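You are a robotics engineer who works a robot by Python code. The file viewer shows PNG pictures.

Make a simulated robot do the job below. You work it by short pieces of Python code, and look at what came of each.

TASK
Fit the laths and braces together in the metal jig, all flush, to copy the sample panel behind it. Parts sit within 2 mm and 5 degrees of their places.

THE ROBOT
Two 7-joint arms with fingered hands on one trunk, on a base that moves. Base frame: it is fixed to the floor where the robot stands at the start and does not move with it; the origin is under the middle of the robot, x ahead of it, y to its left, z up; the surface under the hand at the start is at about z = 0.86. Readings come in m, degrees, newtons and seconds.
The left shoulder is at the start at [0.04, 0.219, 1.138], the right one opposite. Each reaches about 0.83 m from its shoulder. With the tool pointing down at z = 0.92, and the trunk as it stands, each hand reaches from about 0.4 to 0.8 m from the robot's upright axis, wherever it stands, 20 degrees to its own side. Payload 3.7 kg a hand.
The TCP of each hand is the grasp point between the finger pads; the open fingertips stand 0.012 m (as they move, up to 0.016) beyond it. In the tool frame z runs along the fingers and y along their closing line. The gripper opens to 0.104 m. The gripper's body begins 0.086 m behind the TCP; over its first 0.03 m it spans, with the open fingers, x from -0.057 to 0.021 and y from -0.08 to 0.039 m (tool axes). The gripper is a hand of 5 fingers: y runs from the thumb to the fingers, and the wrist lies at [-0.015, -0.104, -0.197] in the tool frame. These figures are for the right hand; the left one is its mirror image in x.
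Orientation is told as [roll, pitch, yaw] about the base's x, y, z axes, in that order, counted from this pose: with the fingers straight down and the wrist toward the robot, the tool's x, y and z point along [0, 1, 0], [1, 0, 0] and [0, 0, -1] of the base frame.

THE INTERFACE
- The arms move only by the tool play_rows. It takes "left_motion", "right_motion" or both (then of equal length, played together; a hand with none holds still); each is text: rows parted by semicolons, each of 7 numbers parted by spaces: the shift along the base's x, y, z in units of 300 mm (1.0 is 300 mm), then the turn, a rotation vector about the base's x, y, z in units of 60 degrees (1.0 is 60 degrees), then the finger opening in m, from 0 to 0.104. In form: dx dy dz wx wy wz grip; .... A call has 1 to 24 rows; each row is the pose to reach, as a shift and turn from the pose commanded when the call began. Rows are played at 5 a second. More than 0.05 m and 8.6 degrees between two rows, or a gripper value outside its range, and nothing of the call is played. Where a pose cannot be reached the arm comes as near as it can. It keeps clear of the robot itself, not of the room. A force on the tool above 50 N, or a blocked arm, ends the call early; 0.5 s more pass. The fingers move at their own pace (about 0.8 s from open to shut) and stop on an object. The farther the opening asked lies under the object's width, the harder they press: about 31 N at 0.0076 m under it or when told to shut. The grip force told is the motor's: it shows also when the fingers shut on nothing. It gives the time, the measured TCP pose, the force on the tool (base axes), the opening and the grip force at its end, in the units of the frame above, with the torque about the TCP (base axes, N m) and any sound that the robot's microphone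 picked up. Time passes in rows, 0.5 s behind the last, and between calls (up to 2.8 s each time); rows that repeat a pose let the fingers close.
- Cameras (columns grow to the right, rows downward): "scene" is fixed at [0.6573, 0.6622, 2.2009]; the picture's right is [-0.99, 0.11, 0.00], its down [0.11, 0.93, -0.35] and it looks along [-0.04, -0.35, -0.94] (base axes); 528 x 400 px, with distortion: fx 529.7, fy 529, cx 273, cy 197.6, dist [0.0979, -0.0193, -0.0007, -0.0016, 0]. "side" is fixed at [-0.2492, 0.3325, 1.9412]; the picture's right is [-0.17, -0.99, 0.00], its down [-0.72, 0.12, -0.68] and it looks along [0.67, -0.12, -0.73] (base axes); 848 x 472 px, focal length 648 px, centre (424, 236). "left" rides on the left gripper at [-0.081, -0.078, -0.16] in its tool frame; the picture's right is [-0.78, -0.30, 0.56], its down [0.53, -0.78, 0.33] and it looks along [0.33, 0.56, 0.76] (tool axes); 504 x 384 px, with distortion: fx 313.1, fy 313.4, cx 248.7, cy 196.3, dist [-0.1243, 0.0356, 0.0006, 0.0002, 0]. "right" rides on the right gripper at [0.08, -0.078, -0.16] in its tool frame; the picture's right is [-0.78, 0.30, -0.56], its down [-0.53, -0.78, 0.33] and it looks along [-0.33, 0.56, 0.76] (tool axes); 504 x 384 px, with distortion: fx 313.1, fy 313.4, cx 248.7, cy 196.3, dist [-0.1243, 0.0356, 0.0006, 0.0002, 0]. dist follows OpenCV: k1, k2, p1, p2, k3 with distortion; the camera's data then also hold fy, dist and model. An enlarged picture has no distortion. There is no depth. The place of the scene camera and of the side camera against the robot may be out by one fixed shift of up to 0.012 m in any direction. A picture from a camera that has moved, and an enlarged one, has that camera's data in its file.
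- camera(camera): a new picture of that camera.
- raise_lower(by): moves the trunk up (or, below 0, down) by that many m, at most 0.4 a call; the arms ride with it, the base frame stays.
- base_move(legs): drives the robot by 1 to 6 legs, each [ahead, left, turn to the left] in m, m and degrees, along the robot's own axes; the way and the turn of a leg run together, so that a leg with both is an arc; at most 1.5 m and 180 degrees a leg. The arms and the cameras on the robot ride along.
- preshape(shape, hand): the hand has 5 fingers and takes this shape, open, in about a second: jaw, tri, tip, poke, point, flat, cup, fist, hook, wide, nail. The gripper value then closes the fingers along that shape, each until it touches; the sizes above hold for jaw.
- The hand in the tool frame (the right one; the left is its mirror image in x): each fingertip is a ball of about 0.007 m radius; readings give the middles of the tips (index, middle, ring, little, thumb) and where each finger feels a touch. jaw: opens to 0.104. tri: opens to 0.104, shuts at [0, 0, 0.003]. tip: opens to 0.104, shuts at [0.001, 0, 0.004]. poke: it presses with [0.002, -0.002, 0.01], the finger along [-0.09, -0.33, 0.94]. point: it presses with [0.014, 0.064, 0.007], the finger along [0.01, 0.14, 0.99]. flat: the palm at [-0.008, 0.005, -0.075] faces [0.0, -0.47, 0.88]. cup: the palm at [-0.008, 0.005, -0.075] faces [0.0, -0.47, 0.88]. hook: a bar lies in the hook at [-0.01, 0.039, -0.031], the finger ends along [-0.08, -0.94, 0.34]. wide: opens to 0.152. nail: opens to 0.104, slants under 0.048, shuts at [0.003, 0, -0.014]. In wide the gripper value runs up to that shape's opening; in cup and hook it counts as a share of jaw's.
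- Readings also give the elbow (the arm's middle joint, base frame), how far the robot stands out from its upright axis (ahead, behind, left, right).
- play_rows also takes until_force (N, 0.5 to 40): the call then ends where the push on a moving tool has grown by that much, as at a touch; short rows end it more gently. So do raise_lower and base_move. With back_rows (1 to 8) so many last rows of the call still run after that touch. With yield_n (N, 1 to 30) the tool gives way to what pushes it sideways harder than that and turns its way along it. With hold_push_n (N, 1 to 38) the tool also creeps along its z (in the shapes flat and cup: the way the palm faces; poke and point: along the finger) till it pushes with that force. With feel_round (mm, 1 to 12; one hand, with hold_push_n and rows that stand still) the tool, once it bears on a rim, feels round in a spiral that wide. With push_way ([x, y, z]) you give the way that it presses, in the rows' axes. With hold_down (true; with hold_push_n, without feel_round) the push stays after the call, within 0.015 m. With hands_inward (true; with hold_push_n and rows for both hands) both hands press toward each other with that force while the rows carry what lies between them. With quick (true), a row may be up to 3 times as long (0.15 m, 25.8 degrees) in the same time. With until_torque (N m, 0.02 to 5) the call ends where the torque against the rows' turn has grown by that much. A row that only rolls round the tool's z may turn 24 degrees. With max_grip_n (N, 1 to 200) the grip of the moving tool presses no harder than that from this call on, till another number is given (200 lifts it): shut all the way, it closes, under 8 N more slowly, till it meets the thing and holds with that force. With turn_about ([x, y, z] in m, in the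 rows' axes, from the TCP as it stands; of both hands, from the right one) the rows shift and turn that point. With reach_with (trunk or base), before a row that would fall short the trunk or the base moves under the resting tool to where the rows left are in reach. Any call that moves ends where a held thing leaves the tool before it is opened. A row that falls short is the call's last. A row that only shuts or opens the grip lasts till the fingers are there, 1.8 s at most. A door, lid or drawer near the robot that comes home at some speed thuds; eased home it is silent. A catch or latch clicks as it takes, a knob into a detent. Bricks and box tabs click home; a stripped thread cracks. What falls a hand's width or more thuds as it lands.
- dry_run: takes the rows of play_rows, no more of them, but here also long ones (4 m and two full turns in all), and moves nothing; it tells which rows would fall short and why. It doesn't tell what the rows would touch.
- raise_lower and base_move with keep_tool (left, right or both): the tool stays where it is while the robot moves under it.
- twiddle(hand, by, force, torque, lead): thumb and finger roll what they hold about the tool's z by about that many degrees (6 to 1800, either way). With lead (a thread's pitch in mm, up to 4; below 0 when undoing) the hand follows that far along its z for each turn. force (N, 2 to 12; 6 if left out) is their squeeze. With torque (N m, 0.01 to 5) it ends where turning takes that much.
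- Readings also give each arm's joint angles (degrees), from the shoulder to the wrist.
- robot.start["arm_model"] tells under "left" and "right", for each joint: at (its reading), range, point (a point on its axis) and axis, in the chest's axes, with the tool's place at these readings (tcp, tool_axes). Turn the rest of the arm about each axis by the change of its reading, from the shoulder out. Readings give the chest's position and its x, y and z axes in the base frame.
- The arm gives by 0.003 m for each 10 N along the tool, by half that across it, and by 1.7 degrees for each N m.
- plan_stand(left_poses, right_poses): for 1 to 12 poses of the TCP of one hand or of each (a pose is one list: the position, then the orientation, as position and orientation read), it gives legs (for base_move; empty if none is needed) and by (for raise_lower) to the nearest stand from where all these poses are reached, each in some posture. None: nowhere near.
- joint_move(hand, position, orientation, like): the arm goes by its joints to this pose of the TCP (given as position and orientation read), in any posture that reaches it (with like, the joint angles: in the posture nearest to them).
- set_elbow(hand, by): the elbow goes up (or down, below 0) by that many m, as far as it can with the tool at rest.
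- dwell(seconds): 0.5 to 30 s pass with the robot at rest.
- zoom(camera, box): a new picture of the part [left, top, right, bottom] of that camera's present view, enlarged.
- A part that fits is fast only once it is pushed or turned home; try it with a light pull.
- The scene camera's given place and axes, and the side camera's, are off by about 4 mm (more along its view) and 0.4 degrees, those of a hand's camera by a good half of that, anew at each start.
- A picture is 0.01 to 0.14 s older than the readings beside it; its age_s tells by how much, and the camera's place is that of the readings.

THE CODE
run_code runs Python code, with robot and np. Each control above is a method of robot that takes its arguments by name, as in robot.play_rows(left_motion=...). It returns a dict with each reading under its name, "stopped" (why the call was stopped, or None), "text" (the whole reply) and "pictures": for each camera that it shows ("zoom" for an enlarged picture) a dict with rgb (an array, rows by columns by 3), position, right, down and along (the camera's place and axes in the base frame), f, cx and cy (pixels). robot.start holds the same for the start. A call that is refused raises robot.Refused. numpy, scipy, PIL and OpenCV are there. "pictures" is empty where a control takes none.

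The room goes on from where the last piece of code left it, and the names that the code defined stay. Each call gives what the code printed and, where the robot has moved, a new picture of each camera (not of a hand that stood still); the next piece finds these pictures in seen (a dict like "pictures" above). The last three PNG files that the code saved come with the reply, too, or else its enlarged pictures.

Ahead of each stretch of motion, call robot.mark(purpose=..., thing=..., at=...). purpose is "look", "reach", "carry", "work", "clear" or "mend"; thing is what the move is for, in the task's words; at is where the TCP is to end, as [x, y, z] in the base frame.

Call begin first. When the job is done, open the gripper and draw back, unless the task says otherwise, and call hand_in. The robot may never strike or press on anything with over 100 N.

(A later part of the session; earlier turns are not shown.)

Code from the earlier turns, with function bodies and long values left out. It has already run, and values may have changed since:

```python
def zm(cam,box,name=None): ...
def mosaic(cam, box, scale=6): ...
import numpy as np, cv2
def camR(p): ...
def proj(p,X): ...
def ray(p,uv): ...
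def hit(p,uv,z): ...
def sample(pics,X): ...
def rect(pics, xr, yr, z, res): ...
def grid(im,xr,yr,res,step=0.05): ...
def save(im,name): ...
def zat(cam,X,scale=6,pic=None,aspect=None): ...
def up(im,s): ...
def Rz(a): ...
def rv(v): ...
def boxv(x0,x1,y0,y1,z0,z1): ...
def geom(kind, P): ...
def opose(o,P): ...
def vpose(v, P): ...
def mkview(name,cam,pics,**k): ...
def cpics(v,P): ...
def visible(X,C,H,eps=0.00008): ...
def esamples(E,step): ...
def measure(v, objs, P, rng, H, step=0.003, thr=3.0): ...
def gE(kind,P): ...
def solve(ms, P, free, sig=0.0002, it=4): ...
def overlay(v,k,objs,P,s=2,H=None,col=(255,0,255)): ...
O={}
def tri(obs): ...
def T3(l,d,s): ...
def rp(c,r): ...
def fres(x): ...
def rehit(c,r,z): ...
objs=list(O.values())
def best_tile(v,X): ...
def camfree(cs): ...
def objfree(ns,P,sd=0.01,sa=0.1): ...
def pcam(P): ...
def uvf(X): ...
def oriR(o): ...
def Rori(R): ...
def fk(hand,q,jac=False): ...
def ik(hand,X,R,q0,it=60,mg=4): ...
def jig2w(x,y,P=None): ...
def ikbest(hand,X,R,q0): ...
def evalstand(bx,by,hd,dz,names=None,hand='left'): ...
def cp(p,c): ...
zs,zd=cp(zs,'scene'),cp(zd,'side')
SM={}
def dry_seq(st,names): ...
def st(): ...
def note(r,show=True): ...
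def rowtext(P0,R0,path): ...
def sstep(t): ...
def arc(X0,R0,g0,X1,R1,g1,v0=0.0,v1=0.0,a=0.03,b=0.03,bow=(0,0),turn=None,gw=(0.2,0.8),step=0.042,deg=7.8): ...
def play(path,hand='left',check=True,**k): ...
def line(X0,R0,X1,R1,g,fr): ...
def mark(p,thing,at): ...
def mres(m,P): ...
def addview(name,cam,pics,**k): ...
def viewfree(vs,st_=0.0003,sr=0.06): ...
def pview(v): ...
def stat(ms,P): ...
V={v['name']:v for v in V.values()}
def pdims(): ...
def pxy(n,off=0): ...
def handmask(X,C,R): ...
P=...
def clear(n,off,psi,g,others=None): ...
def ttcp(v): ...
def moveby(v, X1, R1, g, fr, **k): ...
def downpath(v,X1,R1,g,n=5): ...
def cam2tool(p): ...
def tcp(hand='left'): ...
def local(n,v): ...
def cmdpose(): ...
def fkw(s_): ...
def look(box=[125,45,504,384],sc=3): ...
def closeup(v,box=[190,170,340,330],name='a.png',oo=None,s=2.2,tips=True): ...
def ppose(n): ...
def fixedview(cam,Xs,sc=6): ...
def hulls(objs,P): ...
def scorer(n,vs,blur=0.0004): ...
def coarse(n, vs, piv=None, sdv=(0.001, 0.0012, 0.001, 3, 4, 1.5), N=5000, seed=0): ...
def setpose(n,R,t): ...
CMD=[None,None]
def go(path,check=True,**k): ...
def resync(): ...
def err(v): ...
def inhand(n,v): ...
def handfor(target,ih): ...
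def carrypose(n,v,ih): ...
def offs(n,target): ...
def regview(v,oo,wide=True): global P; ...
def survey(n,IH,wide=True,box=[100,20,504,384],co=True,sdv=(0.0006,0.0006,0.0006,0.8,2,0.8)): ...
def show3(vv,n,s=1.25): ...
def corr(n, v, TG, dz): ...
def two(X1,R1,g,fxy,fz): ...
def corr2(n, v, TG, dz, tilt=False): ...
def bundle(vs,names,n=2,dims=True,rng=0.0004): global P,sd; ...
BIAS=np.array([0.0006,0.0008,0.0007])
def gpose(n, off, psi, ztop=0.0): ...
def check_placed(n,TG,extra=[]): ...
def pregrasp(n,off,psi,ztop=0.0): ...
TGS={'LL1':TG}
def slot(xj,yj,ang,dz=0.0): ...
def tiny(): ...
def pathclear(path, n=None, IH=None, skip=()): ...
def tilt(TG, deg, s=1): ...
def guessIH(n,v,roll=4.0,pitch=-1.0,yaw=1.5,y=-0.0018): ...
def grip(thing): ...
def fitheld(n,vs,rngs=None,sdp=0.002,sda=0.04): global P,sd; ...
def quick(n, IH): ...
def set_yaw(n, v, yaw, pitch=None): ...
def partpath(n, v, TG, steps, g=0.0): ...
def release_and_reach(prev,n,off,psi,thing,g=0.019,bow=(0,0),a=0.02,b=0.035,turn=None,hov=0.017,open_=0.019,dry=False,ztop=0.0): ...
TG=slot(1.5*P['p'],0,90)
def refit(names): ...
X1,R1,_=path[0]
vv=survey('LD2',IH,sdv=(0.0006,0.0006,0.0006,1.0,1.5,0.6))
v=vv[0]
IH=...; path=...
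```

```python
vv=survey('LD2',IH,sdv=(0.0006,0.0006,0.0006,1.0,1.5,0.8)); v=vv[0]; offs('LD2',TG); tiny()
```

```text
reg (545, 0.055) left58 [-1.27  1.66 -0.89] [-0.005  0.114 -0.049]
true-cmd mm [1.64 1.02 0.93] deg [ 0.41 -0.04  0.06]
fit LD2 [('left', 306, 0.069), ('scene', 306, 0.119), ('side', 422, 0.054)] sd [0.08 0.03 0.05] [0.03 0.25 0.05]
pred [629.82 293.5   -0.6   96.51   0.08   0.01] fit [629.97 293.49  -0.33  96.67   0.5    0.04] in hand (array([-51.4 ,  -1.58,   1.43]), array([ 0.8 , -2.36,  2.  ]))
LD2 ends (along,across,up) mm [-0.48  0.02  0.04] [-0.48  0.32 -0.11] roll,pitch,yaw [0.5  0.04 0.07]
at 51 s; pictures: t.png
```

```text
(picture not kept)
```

```python
zs2,zd2=[cp(dict(p,position=V[c+'0']['t0'],right=V[c+'0']['R0'][0],down=V[c+'0']['R0'][1],along=V[c+'0']['R0'][2]),c) for p,c in((zs,'scene'),(zd,'side'))]
for nm,s_,d_ in [('board TL',(84,114),(404,31)),('board TR',(366,15),(590,200)),('lath BL',(188,342),(294,262)),('lath BR',(393,264),(422,410)),('base FL',(176,370),(265,270)),('base FR',(421,281),(417,445))]:
    SM[nm]=tri([(zs2,s_),(zd2,d_)])[0]; print(nm,SM[nm])
su=SM['board TL']-SM['board TR']; su[2]=0; su/=np.linalg.norm(su); sh=np.cross([0,0,1.],su)
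sv=np.cos(np.radians(20))*np.array([0,0,1.])-np.sin(np.radians(20))*sh; sn=np.cross(sv,su); SA=np.array([su,sv,sn]); SO=SM['lath BR']
for k in SM: print(k,SA@(SM[k]-SO))
HS=np.array([[-.012,.033,-.05,.014],[.01,.033,-.05,.014],[.03,.03,-.06,.014],[.047,.025,-.07,.014],[-.009,.025,-.02,.01],[.009,.025,-.02,.01],[-.009,.017,.004,.008],[.009,.017,.004,.008],[-.01,.024,-.1,.018],[.043,.022,-.1,.018],[.015,-.03,-.13,.045],[0,-.05,-.07,.025],[0,-.02,0,.01],[.015,-.104,-.197,.06],[-.085,-.085,-.17,.028]])
def sampledist(X,R,n=None,IH=None):
    pts=X+HS[:,:3]@R.T; rr=HS[:,3]
    if n:
        L=(P['L'] if O[n]['kind'][0]=='l' else P['bL'])/2
        q=np.array([X+R@(IH[1]+IH[0]@[s,0,0.009]) for s in np.linspace(-L,L,15)]); pts=np.vstack([pts,q]); rr=np.concatenate([rr,[0.01]*15])
    l=(pts-SO)@SA.T; lo=np.array([-0.024,-0.01,-0.03]); hi=np.array([0.225,0.245,0.004])
    d=np.linalg.norm(np.maximum(np.maximum(lo-l,l-hi),0),axis=1)-rr
    l=(pts-SM['base FR'])@np.array([su,sh,[0,0,1]]).T
    d2=np.linalg.norm(np.maximum(np.maximum([0,-0.12,-0.02]-l,l-[0.24,0,0.0]),0),axis=1)-rr
    d3=np.linalg.norm(np.maximum(np.maximum([0.055,-0.01,-0.02]-l,l-[0.185,0,0.02]),0),axis=1)-rr
    return int(round(min(d.min(),d2.min(),d3.min())*1000))
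for off in(0,0.015,0.051): print(off,sampledist(*gpose('LL2',off,6)),clear('LL2',off,8,0.019))
for n,psi in[('G3',-74),('R4',53),('R3',11),('W3',-72),('W4',-19),('UL2',-83)]: print(n,sampledist(*gpose(n,0,psi)))
def bump(path,deg):
    # extra yaw in the middle of a path
    X0=path[0][0][:2];X1=path[-1][0][:2]; out=[]
    for X,R,g in path:
        h=np.clip((X[:2]-X0)@(X1-X0)/((X1-X0)@(X1-X0)),0,1); out.append((X,Rz(np.radians(deg)*np.sin(np.pi*h))@R,g))
    return out
X1,R1=gpose('LL2',0.051,6)
path=arc(*CMD,0.019,X1+[0,0,0.017],R1,0.019,v0=0.016,a=0.02,b=0.035,v1=0.003); print([sampledist(X,R) for X,R,g in path]); print(robot.dry_run(left_motion=rowtext(*CMD,path))['text'][:200]); tiny()
```

```text
board TL [ 0.836  -0.1566  1.111 ]
board TR [ 0.6063 -0.2278  1.1103]
lath BL [ 0.7893 -0.0683  0.8975]
lath BR [ 0.5993 -0.1278  0.895 ]
base FL [ 0.803  -0.0485  0.8796]
base FR [ 0.575  -0.1174  0.8792]
board TL [ 0.2176  0.2364 -0.0178]
board TR [-0.0229  0.2357 -0.0181]
lath TL [0.1951 0.2356 0.0057]
lath TR [0.001  0.232  0.0037]
lath BL [0.1991 0.0022 0.0014]
lath BR [0. 0. 0.]
base FL [ 0.2181 -0.0197  0.0093]
base FR [-0.0201 -0.0207  0.0107]
0 -3 [('index', 59.4, 'W4'), ('middle', 65.9, 'W4'), ('thumb', 30.7, 'W4')]
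0.015 10 [('index', 65.2, 'W4'), ('middle', 62.2, 'W3'), ('thumb', 42.3, 'W4')]
0.051 32 [('index', 44.6, 'W3'), ('middle', 30.6, 'W3'), ('thumb', 61.7, 'W3')]
G3 2
R4 -12
R3 44
W3 48
W4 51
UL2 84
[382, 376, 353, 326, 295, 263, 231, 200, 166, 134, 104, 79, 58, 45, 39]
every row is in reach
left fingertips at the last pose, as now bent (base frame): [[0.544, -0.087, 0.905], [0.541, -0.07, 0.905], [0.524, -0.056, 0.973], [0.521, -0.044, 0.978], [0.524, -0.081, 0.906]
at 51 s; pictures: scene, side, t.png
```

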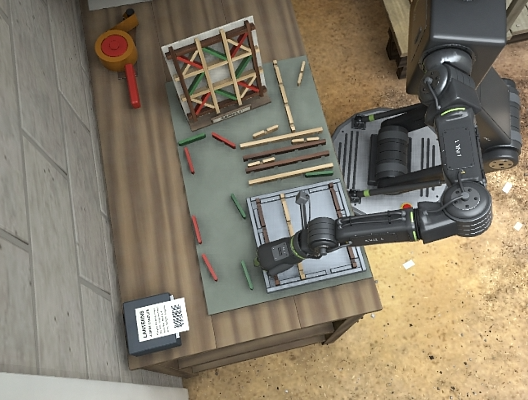

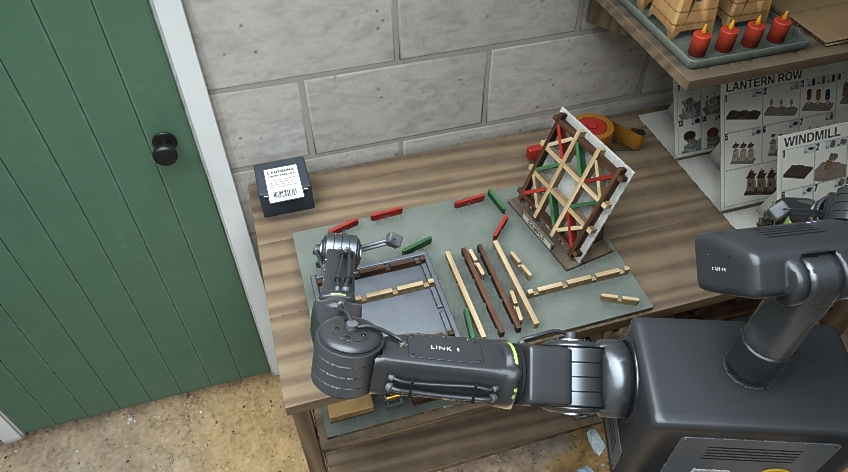

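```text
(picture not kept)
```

```python
mark('work','second dark lath: line its notches up with the others',CMD[0]+TG[0][:,0]*0.0012)
go([(CMD[0]+TG[0][:,0]*0.0013+[0,0,0.0004],CMD[1],0.004)],check=False)
r=release_and_reach('second dark lath, seated in the jig','LL2',0.051,6,'second light lath (notches up)',bow=(0.02,0),ztop=-0.0002)
```

```text
t 51.6 stop None pos [0.6255, 0.3446, 0.9019] [-2.4, -1.4, 7.6] F [0.2, -0.8, 0.0] w 0.0085 grip 18.3 q [31.4, 104.8, -52.1, 94.2, 90.6, -32.1, 20.9] chest [0.1011, -0.1552, 1.1311]
   | left_touch: [[-0.009, 0.0053, 0.0037], [0.0083, 0.0062, 0.0028], -, -, [0.0005, -0.0052, 0.0024]]
[('index', 44.6, 'W3'), ('middle', 30.6, 'W3'), ('thumb', 61.6, 'W3')]
clear jig:1 jig:13 LD2:13 LD2:16 LD2:18 LD2:20 LL1:20 UL1:32 UD1:31 UD2:29 UL2:27 LL2:23 LL2:18 LL2:15 :99 :99
t 52.8 stop None pos [0.6238, 0.3449, 0.9016] [-2.3, -1.2, 7.6] F [0.6, 0.5, 0.0] w 0.0188 grip 0.1 q [31.5, 104.8, -52.1, 94.1, 90.7, -32.3, 20.8] chest [0.101, -0.1552, 1.1311]
   | left_touch: [-, [0.0127, 0.0141, 0.0104], -, -, -]
t 56.9 stop None pos [0.5312, -0.0799, 0.907] [0.1, -0.2, 8.3] F [-0.6, 0.5, 0.4] w 0.0174 grip 0.2 q [63.3, 44.3, -68.1, 135.1, 39.5, -112.2, 94.2] chest [0.1002, -0.1544, 1.1331]
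at 57 s; pictures: scene, left, side
```

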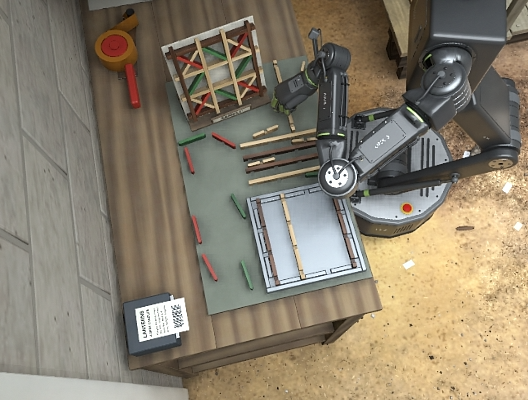

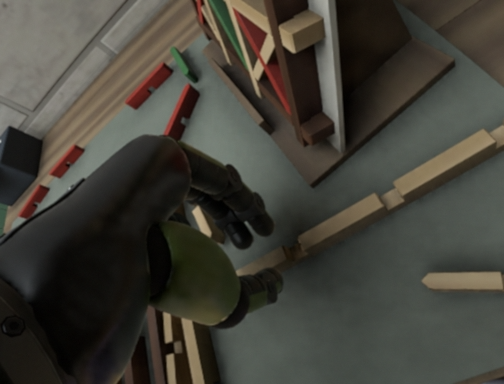

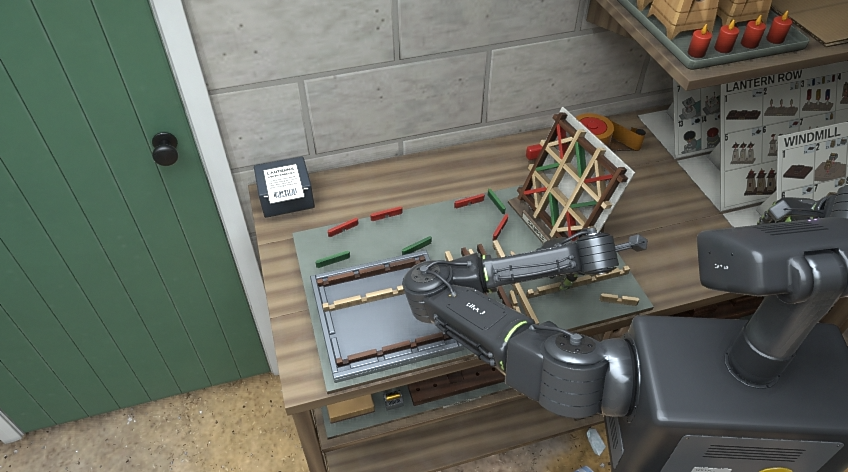

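```python
check_placed('LD2',TGS['LD2']); YG=-0.0008; YAWG=1.0
v,X1,R1=pregrasp('LL2',0.051,6,-0.0002); print((X1-CMD[0])*1000)
r=go(two(X1,R1,0.019,[0.7,1,1,1,1],[0.15,0.55,0.9,1,1]),check=False); tiny()
```

```text
fit LD2 [('scene', 435, 0.061), ('side', 524, 0.042)] sd [0.08 0.03 0.04] [0.02 0.25 0.03]
LD2 ends (along,across,up) mm [0.08 0.45 0.08] [ 0.08  0.3  -0.13] roll,pitch,yaw [-0.23  0.05 -0.04]
reg (633, 0.061) left63 [-0.5   0.83 -0.44] [-0.011  0.024 -0.063]
true-cmd mm [ 0.13 -0.01  0.61] deg [ 0.05 -0.33  0.35]
part in tool (array([-50.23,  -2.78,  16.69]), array([1.65, 0.01, 0.34]))
[ -0.5205   0.67   -16.9067]
t 58.0 stop None pos [0.532, -0.0791, 0.8896] [0.3, 0.3, 7.8] F [-0.5, 0.0, 0.6] w 0.0174 grip 0.2 q [64.5, 45.8, -73.4, 134.3, 38.5, -107.9, 96.0] chest [0.1002, -0.1544, 1.1336]
at 58 s; pictures: scene, left, side, t.png
```

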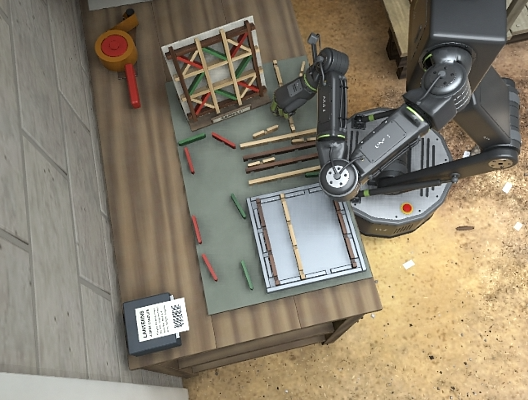

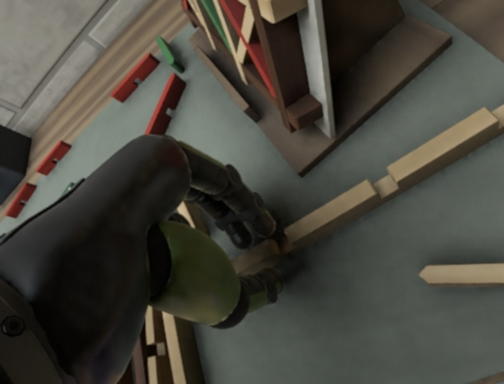

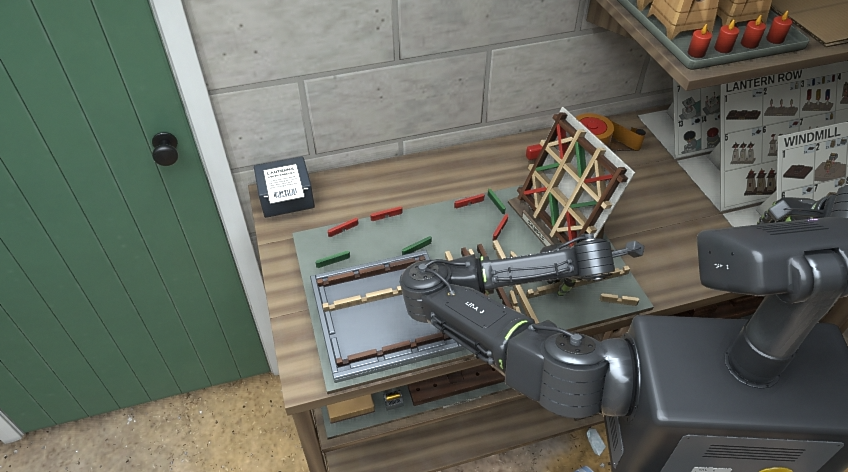

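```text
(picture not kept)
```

```python
v,X1,R1=pregrasp('LL2',0.051,6,-0.0002); print((X1-CMD[0])*1000)
def guessIH(n,v,roll=1.6,pitch=0.0,yaw=1.0,y=-0.0009,dz=-0.0005):
    Rl,tl=inhand(n,v); top=tl+Rl@[0,0,P['h']]; piv=np.array([0,y,0.003]); sg=np.sign(Rl[0,0])
    al=top[0]; zt=top[2]-Rl[2,0]/Rl[0,0]*al+dz
    R=Rz(np.radians(yaw))@rv([0,-np.radians(pitch),0])@rv([np.radians(roll),0,0])@np.array([[sg,0,0],[0,-sg,0],[0,0,-1.]])
    return R,piv+R@np.array([al*sg,0,-(P['h']-(0.003-zt))])
IH=guessIH('LL2',v,pitch=-2.3); TG=slot(-0.5*P['p'],0,90); TGS['LL2']=TG; Tt=tilt(TG,-1.5); g=0.004
X1,R1=handfor((Tt[0],Tt[1]+[0,0,0.0155]+0.0012*TG[0][:,0]),IH); X1=X1-BIAS; print(X1,Rori(R1))
path=bump(arc(*CMD,g,X1,R1,g,v0=0.026,a=0.03,b=0.045,v1=0.012,bow=(0.035,0),step=0.038),-8); path.append(path[-1]); pathclear(path,'LL2',IH); print([sampledist(X,R,'LL2',IH) for X,R,g_ in path])
print(robot.dry_run(left_motion=rowtext(*CMD,path))['text'][:300]); tiny()
```

```text
reg (580, 0.055) left64 [-0.65 -0.07 -0.42] [-0.016  0.085  0.019]
true-cmd mm [ 0.89 -0.07 -1.2 ] deg [ 0.2 -0.1  0.5]
part in tool (array([-50.82,  -2.58,  -2.16]), array([ 1.16,  0.18, -0.22]))
[-0.7562  0.0556  1.8074]
[0.4932 0.3295 0.9165] [-0.8272 -1.5853  7.5597]
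clear :99 UL2:12 UL2:19 UL2:28 UL2:33 UL2:36 UL2:38 UL2:40 UL2:40 UL2:41 UD1:41 UL1:39 jig:34 jig:26 jig:14 jig:6 jig:6
[29, 29, 24, 20, 19, 35, 66, 96, 127, 160, 192, 225, 253, 274, 280, 279, 279]
every row is in reach
left fingertips at the last pose, as now bent (base frame): [[0.511, 0.323, 0.913], [0.508, 0.34, 0.913], [0.481, 0.354, 0.972], [0.479, 0.364, 0.978], [0.477, 0.327, 0.913]]
at 58 s; pictures: scene, side, t.png
```

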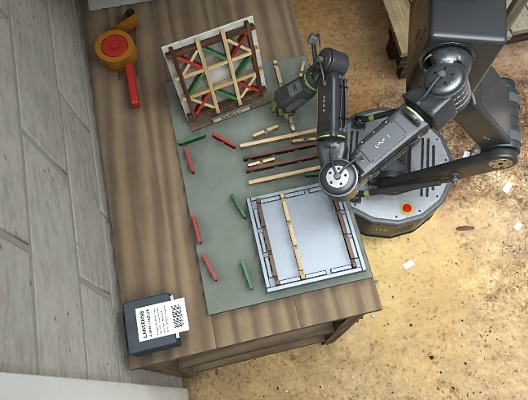

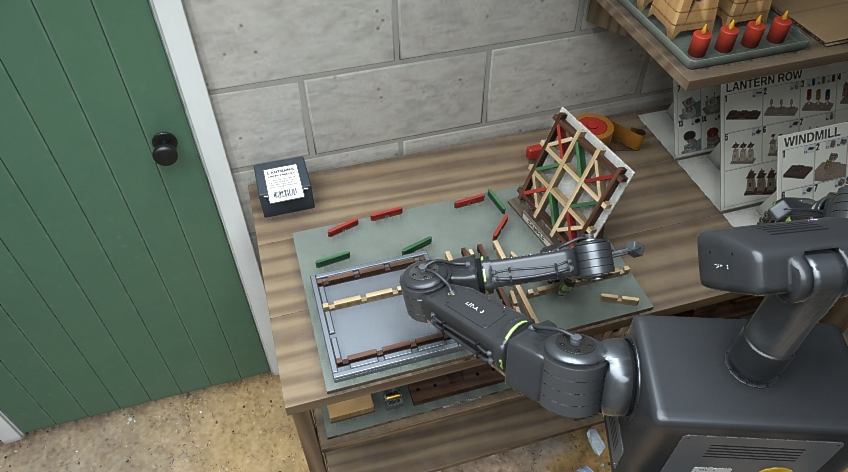

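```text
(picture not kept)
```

```python
X1,R1=handfor((Tt[0],Tt[1]+[0,0,0.0155]+0.0012*TG[0][:,0]),IH); X1=X1-BIAS
path=bump(arc(*CMD,g,X1,R1,g,v0=0.026,a=0.03,b=0.045,v1=0.012,bow=(0.03,0),step=0.038),-12); path.append(path[-1]); print([sampledist(X,R,'LL2',IH) for X,R,g_ in path])
t=robot.dry_run(left_motion=rowtext(*CMD,path))['text']; print(t[:200])
def grip(thing,g=0.004,F=18):
    mark('reach',thing+': grip it',CMD[0]); r=go([(CMD[0],CMD[1],g)],check=False,max_grip_n=F)
    return r['left_finger_force']>6
if t.startswith('every') and grip('second light lath'):
    mark('carry','second light lath to the near inner place in the jig',X1-[0,0,0.0155]); r=go(path,check=False)
```

```text
[29, 30, 27, 27, 31, 46, 74, 103, 133, 164, 196, 227, 255, 274, 280, 279, 279]
every row is in reach
left fingertips at the last pose, as now bent (base frame): [[0.511, 0.323, 0.913], [0.508, 0.34, 0.913], [0.481, 0.354, 0.972], [0.479, 0.364, 0.978], [0.477, 0.327, 0.913]]
t 59.1 stop None pos [0.5321, -0.0792, 0.8899] [0.3, 0.3, 7.8] F [0.0, -0.4, -0.3] w 0.0069 grip 15.3 q [64.5, 45.8, -73.4, 134.3, 38.5, -107.9, 96.0] chest [0.1002, -0.1544, 1.1336]
   | left_mean force: [0.42, -0.21, -0.09]
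   | left_touch: [[-0.0092, 0.0048, 0.0038], [0.0079, 0.0058, 0.0033], -, -, [0.0001, -0.0044, 0.0029]]
   | right_mean force: [-0.29, 0.01, -0.06]
t 63.3 stop None pos [0.4948, 0.3291, 0.9173] [-0.6, -1.5, 7.9] F [-0.2, 0.7, -0.8] w 0.0072 grip 11.4 q [67.0, 124.5, -83.9, 119.3, 79.3, -36.0, 25.6] chest [0.0996, -0.1542, 1.1322]
   | left_touch: [[-0.0089, 0.0051, 0.004], [0.0084, 0.0056, 0.0036], -, -, [-0.0007, -0.0051, 0.0028]]
at 63 s; pictures: scene, left, side
```

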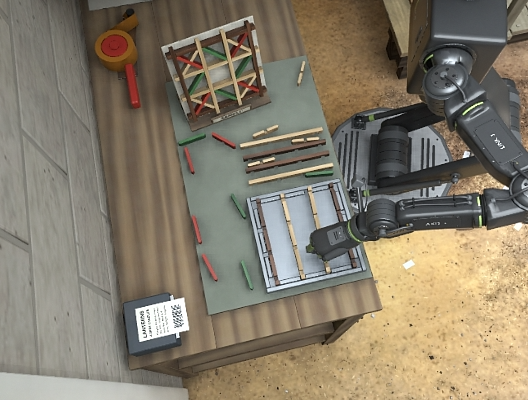

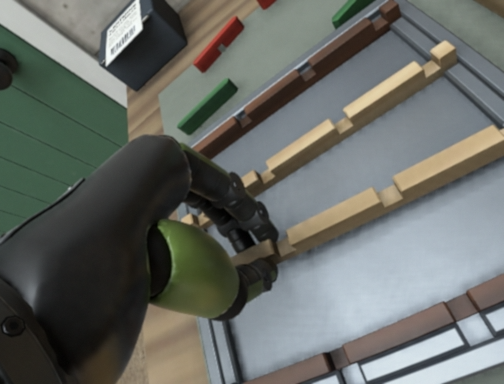

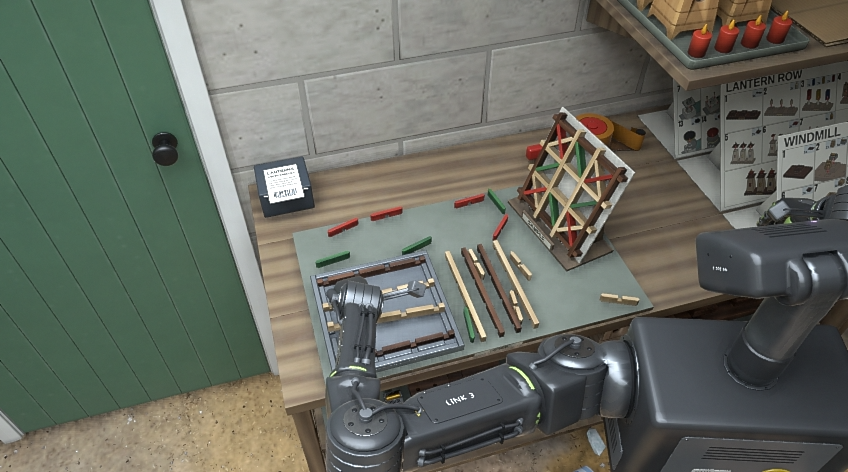

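```python
vv=survey('LL2',IH,sdv=(0.0006,0.001,0.0008,1.5,3,1.5)); v=vv[0]; offs('LL2',TG); closeup(v,[200,60,504,300],s=1.6)
```

```text
reg (1015, 0.064) left65 [-1.09 -0.01  0.46] [-0.028  0.024 -0.048]
true-cmd mm [1.99 0.65 1.33] deg [0.1  0.04 0.3 ]
fit LL2 [('left', 320, 0.03), ('scene', 344, 0.064), ('side', 442, 0.046)] sd [0.05 0.03 0.05] [0.02 0.16 0.04]
pred [500.46 279.91  15.73  96.9    0.03  -1.61] fit [497.36 280.24  14.73  93.9    0.88  -2.58] in hand (array([-50.55,  -4.48,   0.47]), array([ 4.05, -3.19,  2.25]))
LL2 ends (along,across,up) mm [1.85 6.93 9.81] [ 1.35 -4.07 20.25] roll,pitch,yaw [ 0.81 -2.6  -2.7 ]
at 63 s; pictures: a.png
```

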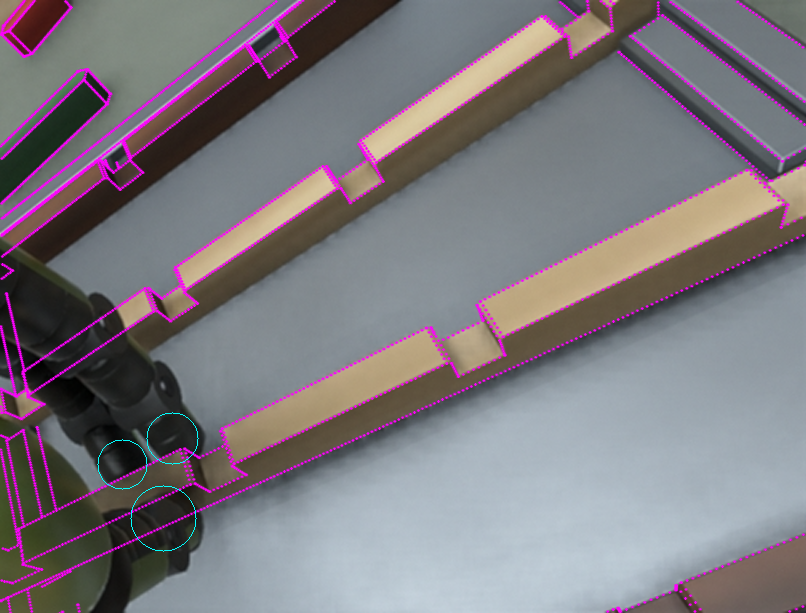

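```python
path,IH=partpath('LL2',v,TG,[(1.0,0,11.8,-1.6)],g); X1,R1,_=path[0]; print((X1-CMD[0])*1000,Rori(R1))
r=go(two(X1,R1,g,[0.4,0.85,1,1],[0.1,0.5,1,1]),check=False)
```

```text
[-1.1439 -0.3306 -4.0752] [-1.8626 -2.3959 10.2875]
t 64.5 stop None pos [0.4925, 0.3281, 0.9138] [-1.8, -2.7, 10.6] F [-0.1, -0.7, 0.4] w 0.0072 grip 11.3 q [67.8, 125.1, -85.9, 120.4, 74.9, -34.4, 31.4] chest [0.0995, -0.1542, 1.1322]
   | left_touch: [[-0.0089, 0.0055, 0.0039], [0.0083, 0.0064, 0.0027], -, -, [0.0, -0.0051, 0.0029]]
at 65 s; pictures: scene, left, side
```

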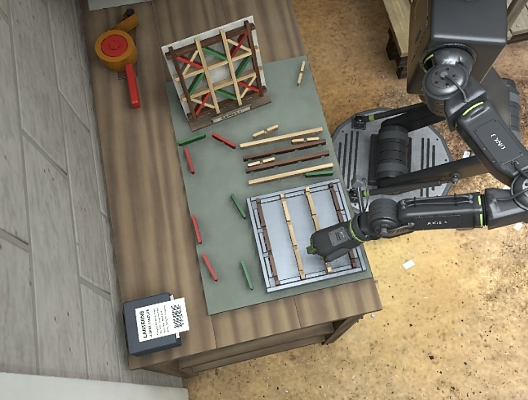

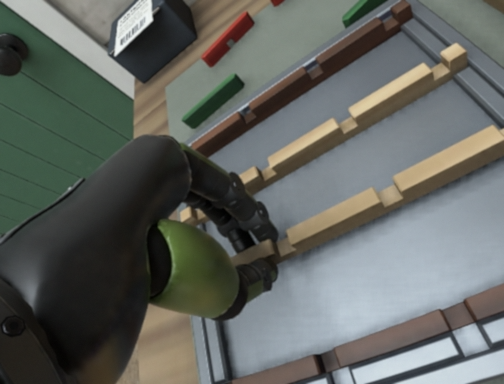

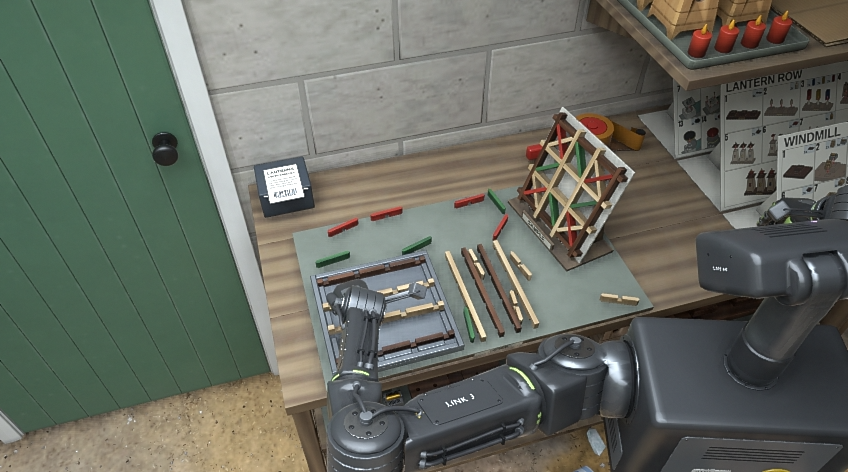

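```python
vv=survey('LL2',IH,sdv=(0.0006,0.0006,0.0006,1.5,1.5,0.6)); v=vv[0]; offs('LL2',TG); tiny()
```

```text
reg (1006, 0.068) left68 [-0.24  0.47  0.29] [ 0.015 -0.034  0.018]
true-cmd mm [2.02 0.83 1.01] deg [ 0.17 -0.36  0.24]
fit LL2 [('left', 319, 0.034), ('scene', 350, 0.055), ('side', 443, 0.047)] sd [0.04 0.03 0.05] [0.02 0.16 0.04]
pred [498.95 280.01  11.15  96.55  -0.42  -1.63] fit [498.97 279.89  11.09  96.53  -0.4   -1.67] in hand (array([-50.68,  -4.47,   0.54]), array([ 4.07, -3.23,  2.27]))
LL2 ends (along,across,up) mm [ 1.12 -0.01  8.01] [ 1.02 -0.27 14.78] roll,pitch,yaw [-0.4  -1.67 -0.07]
at 65 s; pictures: t.png
```

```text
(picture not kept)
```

```python
path,IH=partpath('LL2',v,TG,[(1.0,0,8.6,-1.7),(0.8,0,5.8,-1.7),(-0.6,0,4.6,-1.6),(-0.7,0,3.0,-1.3),(-0.4,0,1.2,-0.6),(0.4,0,-0.2,-0.1),(0.8,0,-0.8,0)],g)
r=go(path,check=False,until_force=7)
```

```text
t 66.4 stop None pos [0.4927, 0.3284, 0.9004] [-3.1, -1.8, 10.6] F [-1.4, -0.2, 1.8] w 0.0077 grip 15.0 q [67.3, 123.9, -87.9, 118.9, 76.0, -32.3, 30.6] chest [0.0991, -0.1545, 1.1323]
   | left_touch: [[-0.0079, 0.0051, 0.0032], [0.0095, 0.0057, 0.0036], -, -, [-0.0003, -0.0052, 0.0028]]
at 66 s; pictures: scene, left, side
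```

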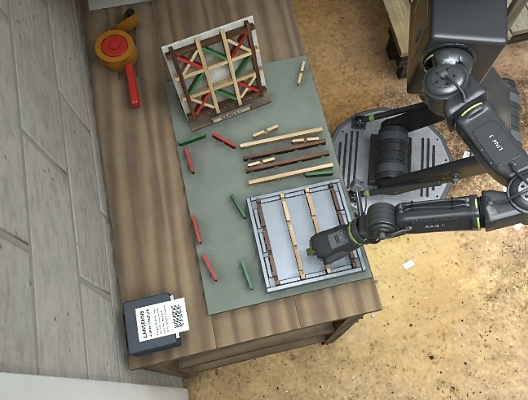

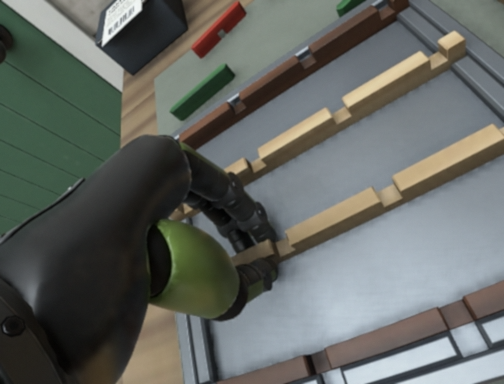

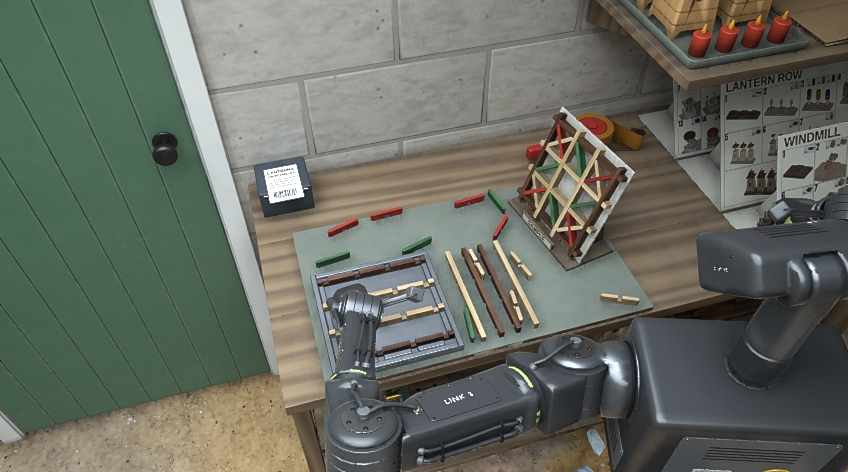

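```python
vv=survey('LL2',IH,sdv=(0.0006,0.0006,0.0006,1.0,1.5,0.8)); v=vv[0]; offs('LL2',TG); tiny()
for n in('UL1','UD1','UD2','UL2'):
    for psi in(-83,):
        print(n,[(off,clear(n,off,psi,0.017)) for off in(-0.008,0,0.008)])
```

```text
reg (696, 0.066) left71 [-1.76  1.1   0.26] [0.024 0.065 0.046]
true-cmd mm [ 2.25 -0.77  1.24] deg [ 0.35 -0.02  0.16]
fit LL2 [('left', 237, 0.029), ('scene', 288, 0.052), ('side', 393, 0.047)] sd [0.07 0.03 0.05] [0.02 0.24 0.04]
pred [498.93 278.04  -1.05  96.51   0.31  -0.21] fit [498.76 279.04  -0.36  96.67   0.08   0.01] in hand (array([-49.63,  -4.5 ,  -0.21]), array([ 3.9 , -3.01,  2.05]))
LL2 ends (along,across,up) mm [ 0.25  0.03 -0.03] [ 0.25  0.32 -0.09] roll,pitch,yaw [0.08 0.01 0.07]
UL1 [(-0.008, [('index', 9.8, 'UD1'), ('middle', 9.8, 'UD1'), ('thumb', 16.2, 'jig')]), (0, [('index', 9.7, 'UD1'), ('middle', 9.8, 'UD1'), ('thumb', 16.2, 'jig')]), (0.008, [('index', 9.7, 'UD1'), ('middle', 9.7, 'UD1'), ('thumb', 16.2, 'jig')])]
UD1 [(-0.008, [('index', 8.0, 'UD2'), ('middle', 8.1, 'UD2'), ('thumb', 6.8, 'UL1')]), (0, [('index', 8.0, 'UD2'), ('middle', 8.1, 'UD2'), ('thumb', 6.8, 'UL1')]), (0.008, [('index', 8.1, 'UD2'), ('middle', 8.2, 'UD2'), ('thumb', 6.7, 'UL1')])]
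UD2 [(-0.008, [('index', 1.2, 'W2'), ('middle', 9.0, 'UL2'), ('thumb', 5.0, 'UD1')]), (0, [('index', 8.8, 'UL2'), ('middle', 8.9, 'UL2'), ('thumb', 5.1, 'UD1')]), (0.008, [('index', 8.8, 'UL2'), ('middle', 8.9, 'UL2'), ('thumb', 5.1, 'UD1')])]
UL2 [(-0.008, [('index', 17.4, 'W3'), ('middle', 9.7, 'W3'), ('thumb', 5.9, 'UD2')]), (0, [('index', 12.4, 'W3'), ('middle', 8.1, 'W3'), ('thumb', 5.9, 'UD2')]), (0.008, [('index', 9.8, 'W3'), ('middle', 6.5, 'W3'), ('thumb', 5.9, 'UD2')])]
at 66 s; pictures: t.png
```

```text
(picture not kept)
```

```python
YG=-0.0014; YAWG=3.0
r=release_and_reach('second light lath, seated in the jig','UL1',0.0,-83,'light lath (notches down)',bow=(0.02,0),ztop=-0.0005)
```

```text
[('index', 8.4, 'UD1'), ('middle', 9.2, 'UD1'), ('thumb', 15.2, 'jig')]
clear jig:-2 jig:10 LL2:9 LL2:12 LL2:14 LL2:16 jig:29 jig:29 jig:29 jig:29 jig:27 jig:25 jig:22 UL1:19 UL1:17 :99 :99
t 67.9 stop None pos [0.4927, 0.3293, 0.9001] [-3.1, -1.8, 10.6] F [0.1, 0.6, 0.6] w 0.0207 grip 0.1 q [67.3, 124.1, -87.8, 119.1, 76.1, -32.5, 30.7] chest [0.0995, -0.1542, 1.1322]
t 72.1 stop None pos [0.5453, 0.1119, 0.9077] [0.2, -0.2, -79.8] F [0.0, 0.2, -0.4] w 0.0206 grip 0.2 q [71.6, 89.4, -76.6, 107.8, 118.8, -62.1, -57.3] chest [0.1002, -0.1543, 1.1329]
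at 72 s; pictures: scene, left, side
```

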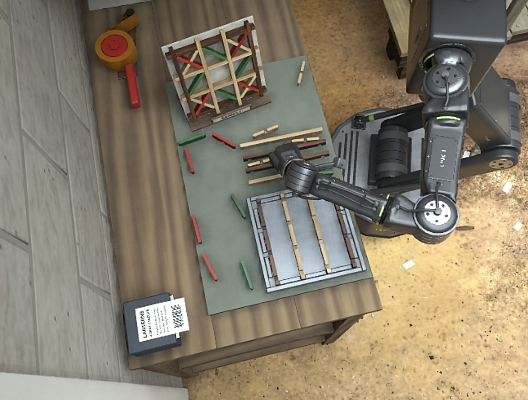

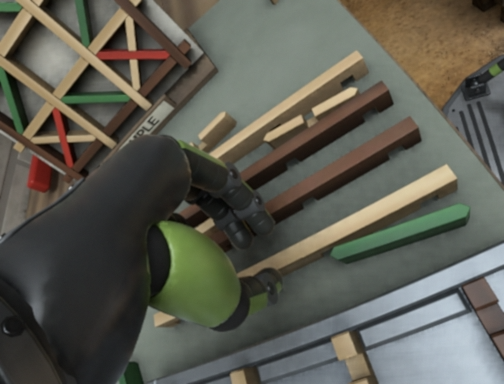

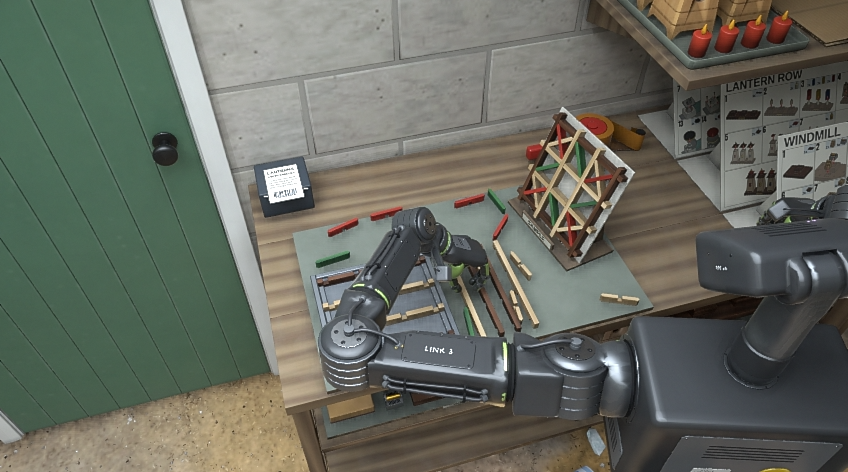

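```python
check_placed('LL2',TGS['LL2'])
v,X1,R1=pregrasp('UL1',0.0,-83,-0.0003); print((X1-CMD[0])*1000)
r=go(two(X1,R1,0.019,[0.7,1,1,1,1],[0.15,0.55,0.9,1,1]),check=False); tiny()
```

```text
fit LL2 [('scene', 375, 0.05), ('side', 278, 0.036)] sd [0.08 0.04 0.07] [0.02 0.29 0.06]
LL2 ends (along,across,up) mm [0.25 0.12 0.03] [ 0.25  0.27 -0.1 ] roll,pitch,yaw [0.01 0.03 0.04]
reg (906, 0.058) left76 [ 1.04 -0.94  0.58] [0.021 0.033 0.039]
true-cmd mm [ 2.58 -1.52  1.72] deg [-0.24 -0.1   0.52]
part in tool (array([-1.55, -4.11, 17.5 ]), array([3.52, 0.07, 0.25]))
[ -1.9842   2.3224 -17.8234]
t 73.2 stop None pos [0.5446, 0.1133, 0.8923] [0.5, 0.1, -80.5] F [0.9, 0.7, 2.5] w 0.0206 grip 0.1 q [69.7, 89.4, -77.8, 107.7, 118.6, -59.9, -59.6] chest [0.0999, -0.1545, 1.133]
   | left_touch: [-, [0.008, 0.0335, 0.002], -, -, -]
at 73 s; pictures: scene, left, side, t.png
```

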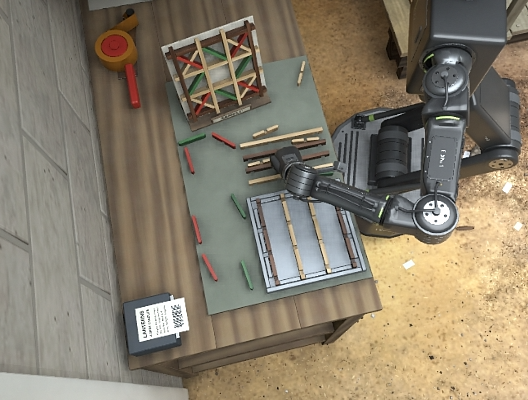

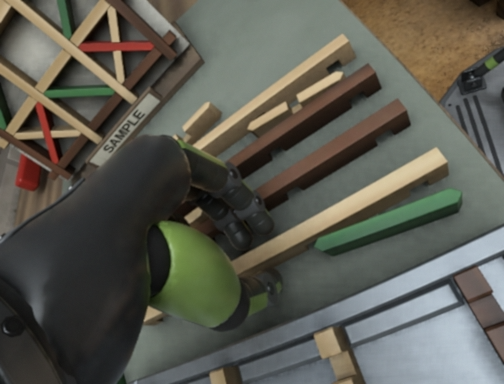

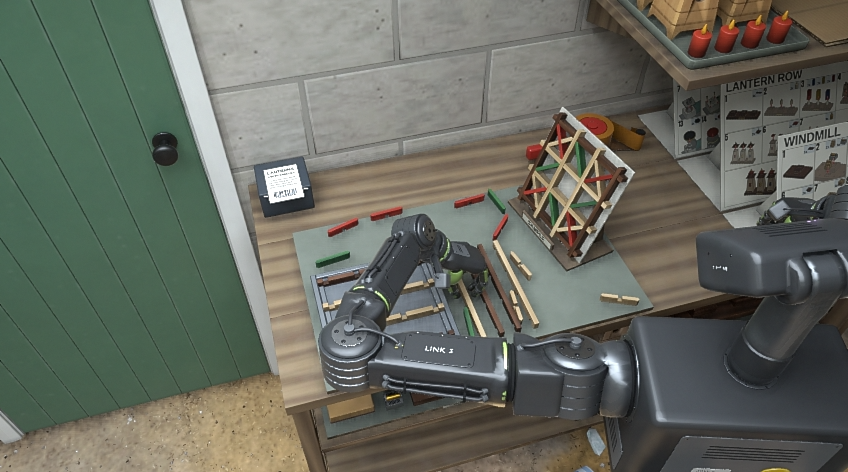

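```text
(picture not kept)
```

```python
v,X1,R1=pregrasp('UL1',0.0,-83,-0.0003); print((X1-CMD[0])*1000)
vd=fixedview('side',[CMD[0]+[0,0,0.02]]); im=overlay(vd,0,objs,P,1.8); pz=cpics(vd,P)[0]; X,Rt=ttcp(v)
for f in st()['left_fingertips'][:2]+[st()['left_fingertips'][4],[0.008,0.0335,0.002]]:
    W=X+Rt@np.array(f); u=proj(pz,W)*1.8; cv2.circle(im,(int(u[0]),int(u[1])),int((0.007 if f[1]<0.03 else 0.001)*pz['f']/((W-pz['position'])@pz['along'])*1.8),(0,255,255),1)
save(im,'b.png'); closeup(v,s=1.8)
fitheld('UD1',[v,vd]); print(ppose('UD1'))
```

```text
reg (885, 0.056) left77 [ 0.76 -0.49  0.95] [0.027 0.011 0.05 ]
true-cmd mm [ 2.03 -1.55  3.08] deg [-0.17 -0.35  0.5 ]
part in tool (array([ 0.55, -1.33,  1.06]), array([ 2.98,  0.25, -0.03]))
[ 0.5577  0.0274 -1.3526]
fit UD1 [('left', 157, 0.051), ('side', 166, 0.077)] sd [0.07 0.07 0.17] [0.07 0.25 0.16]
[550.69  75.51   0.09   6.95  -0.92   0.13]
at 73 s; pictures: b.png, a.png
```

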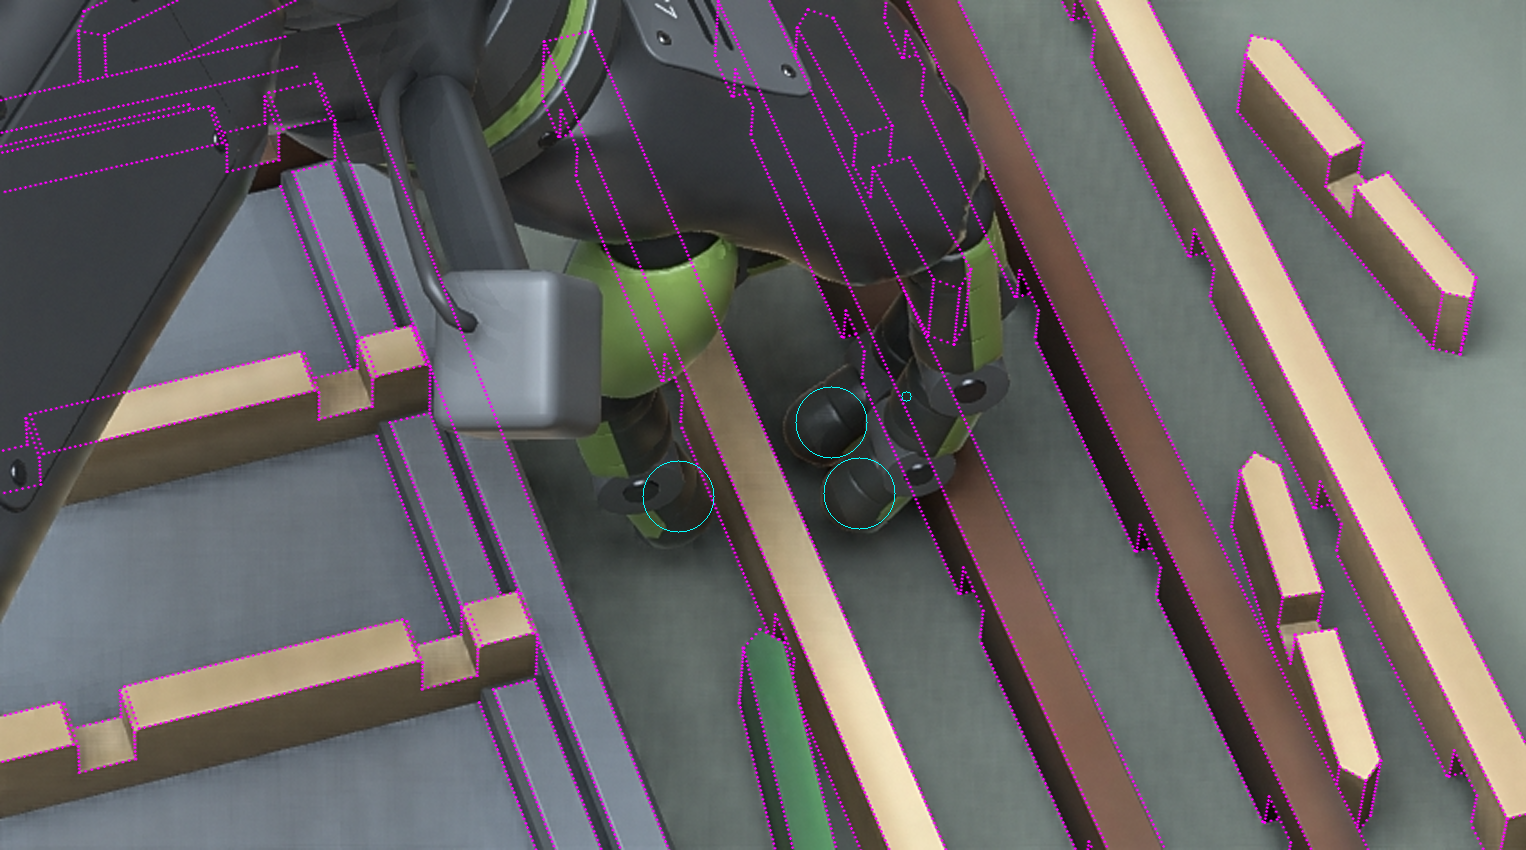

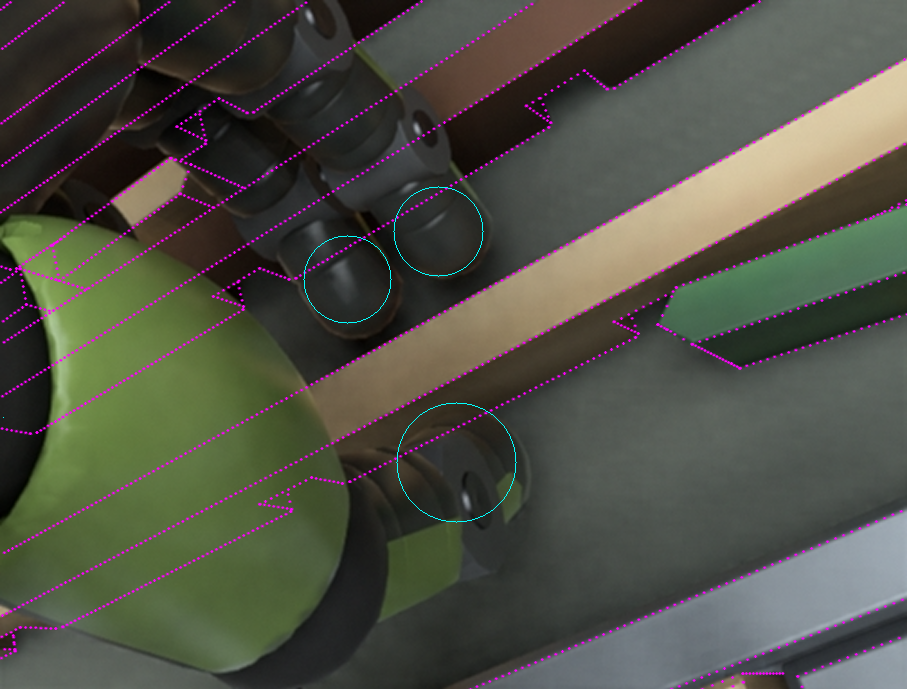

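```python
for k in('z','rx','ry'): P['UD1.'+k]=0.
IH=guessIH('UL1',v,yaw=2.0,dz=-0.0015); TG=slot(0.00005,0.5*P['p']+0.00025,0); TGS['UL1']=slot(0,0.5*P['p'],0); g=0.004
X1,R1=handfor((TG[0],TG[1]+[0,0,0.0245]),IH); BIASU=np.array([0.002,-0.001,0.0008]); X1=X1-BIASU; print(X1,Rori(R1))
path=arc(*CMD,g,X1,R1,g,v0=0.034,a=0.025,b=0.022,v1=0.004,step=0.038); path.append(path[-1]); pathclear(path,'UL1',IH)
t=robot.dry_run(left_motion=rowtext(*CMD,path))['text']; print(t[:30])
if t.startswith('every') and grip('light notch-down lath'):
    mark('carry','light notch-down lath to the left inner place',X1-[0,0,0.0245]); r=go(path,check=False)
```

```text
[0.5255 0.3158 0.9262] [ -0.0559  -1.599  -81.3979]
clear G4:-16 G4:-4 G4:16 LD2:20 LD2:22 LD1:24 LD1:23 LD1:19 LD1:14 LD1:6 LD1:6
every row is in reach
left fin
t 74.5 stop None pos [0.5435, 0.1138, 0.8899] [0.2, 0.1, -80.4] F [-0.2, 0.2, 0.3] w 0.0096 grip 18.0 q [69.6, 89.4, -77.9, 107.7, 118.4, -59.9, -59.4] chest [0.1001, -0.1543, 1.1329]
   | left_mean force: [0.37, 0.12, 1.57]
   | left_touch: [[-0.0077, 0.0059, 0.0028], [0.0093, 0.0047, 0.0032], -, -, [0.0003, -0.0051, 0.0015]]
   | right_mean force: [-0.36, 0.06, -0.02]
t 77.1 stop None pos [0.5254, 0.317, 0.9263] [0.1, -1.6, -81.1] F [0.5, 0.0, -1.2] w 0.0083 grip 18.1 q [73.0, 98.4, -78.4, 76.7, 132.2, -86.2, -92.6] chest [0.1006, -0.1555, 1.1312]
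   | left_touch: [[-0.0078, 0.0052, 0.003], [0.0094, 0.0036, 0.0028], -, -, [0.0013, -0.0057, 0.0028]]
at 77 s; pictures: scene, left, side
```

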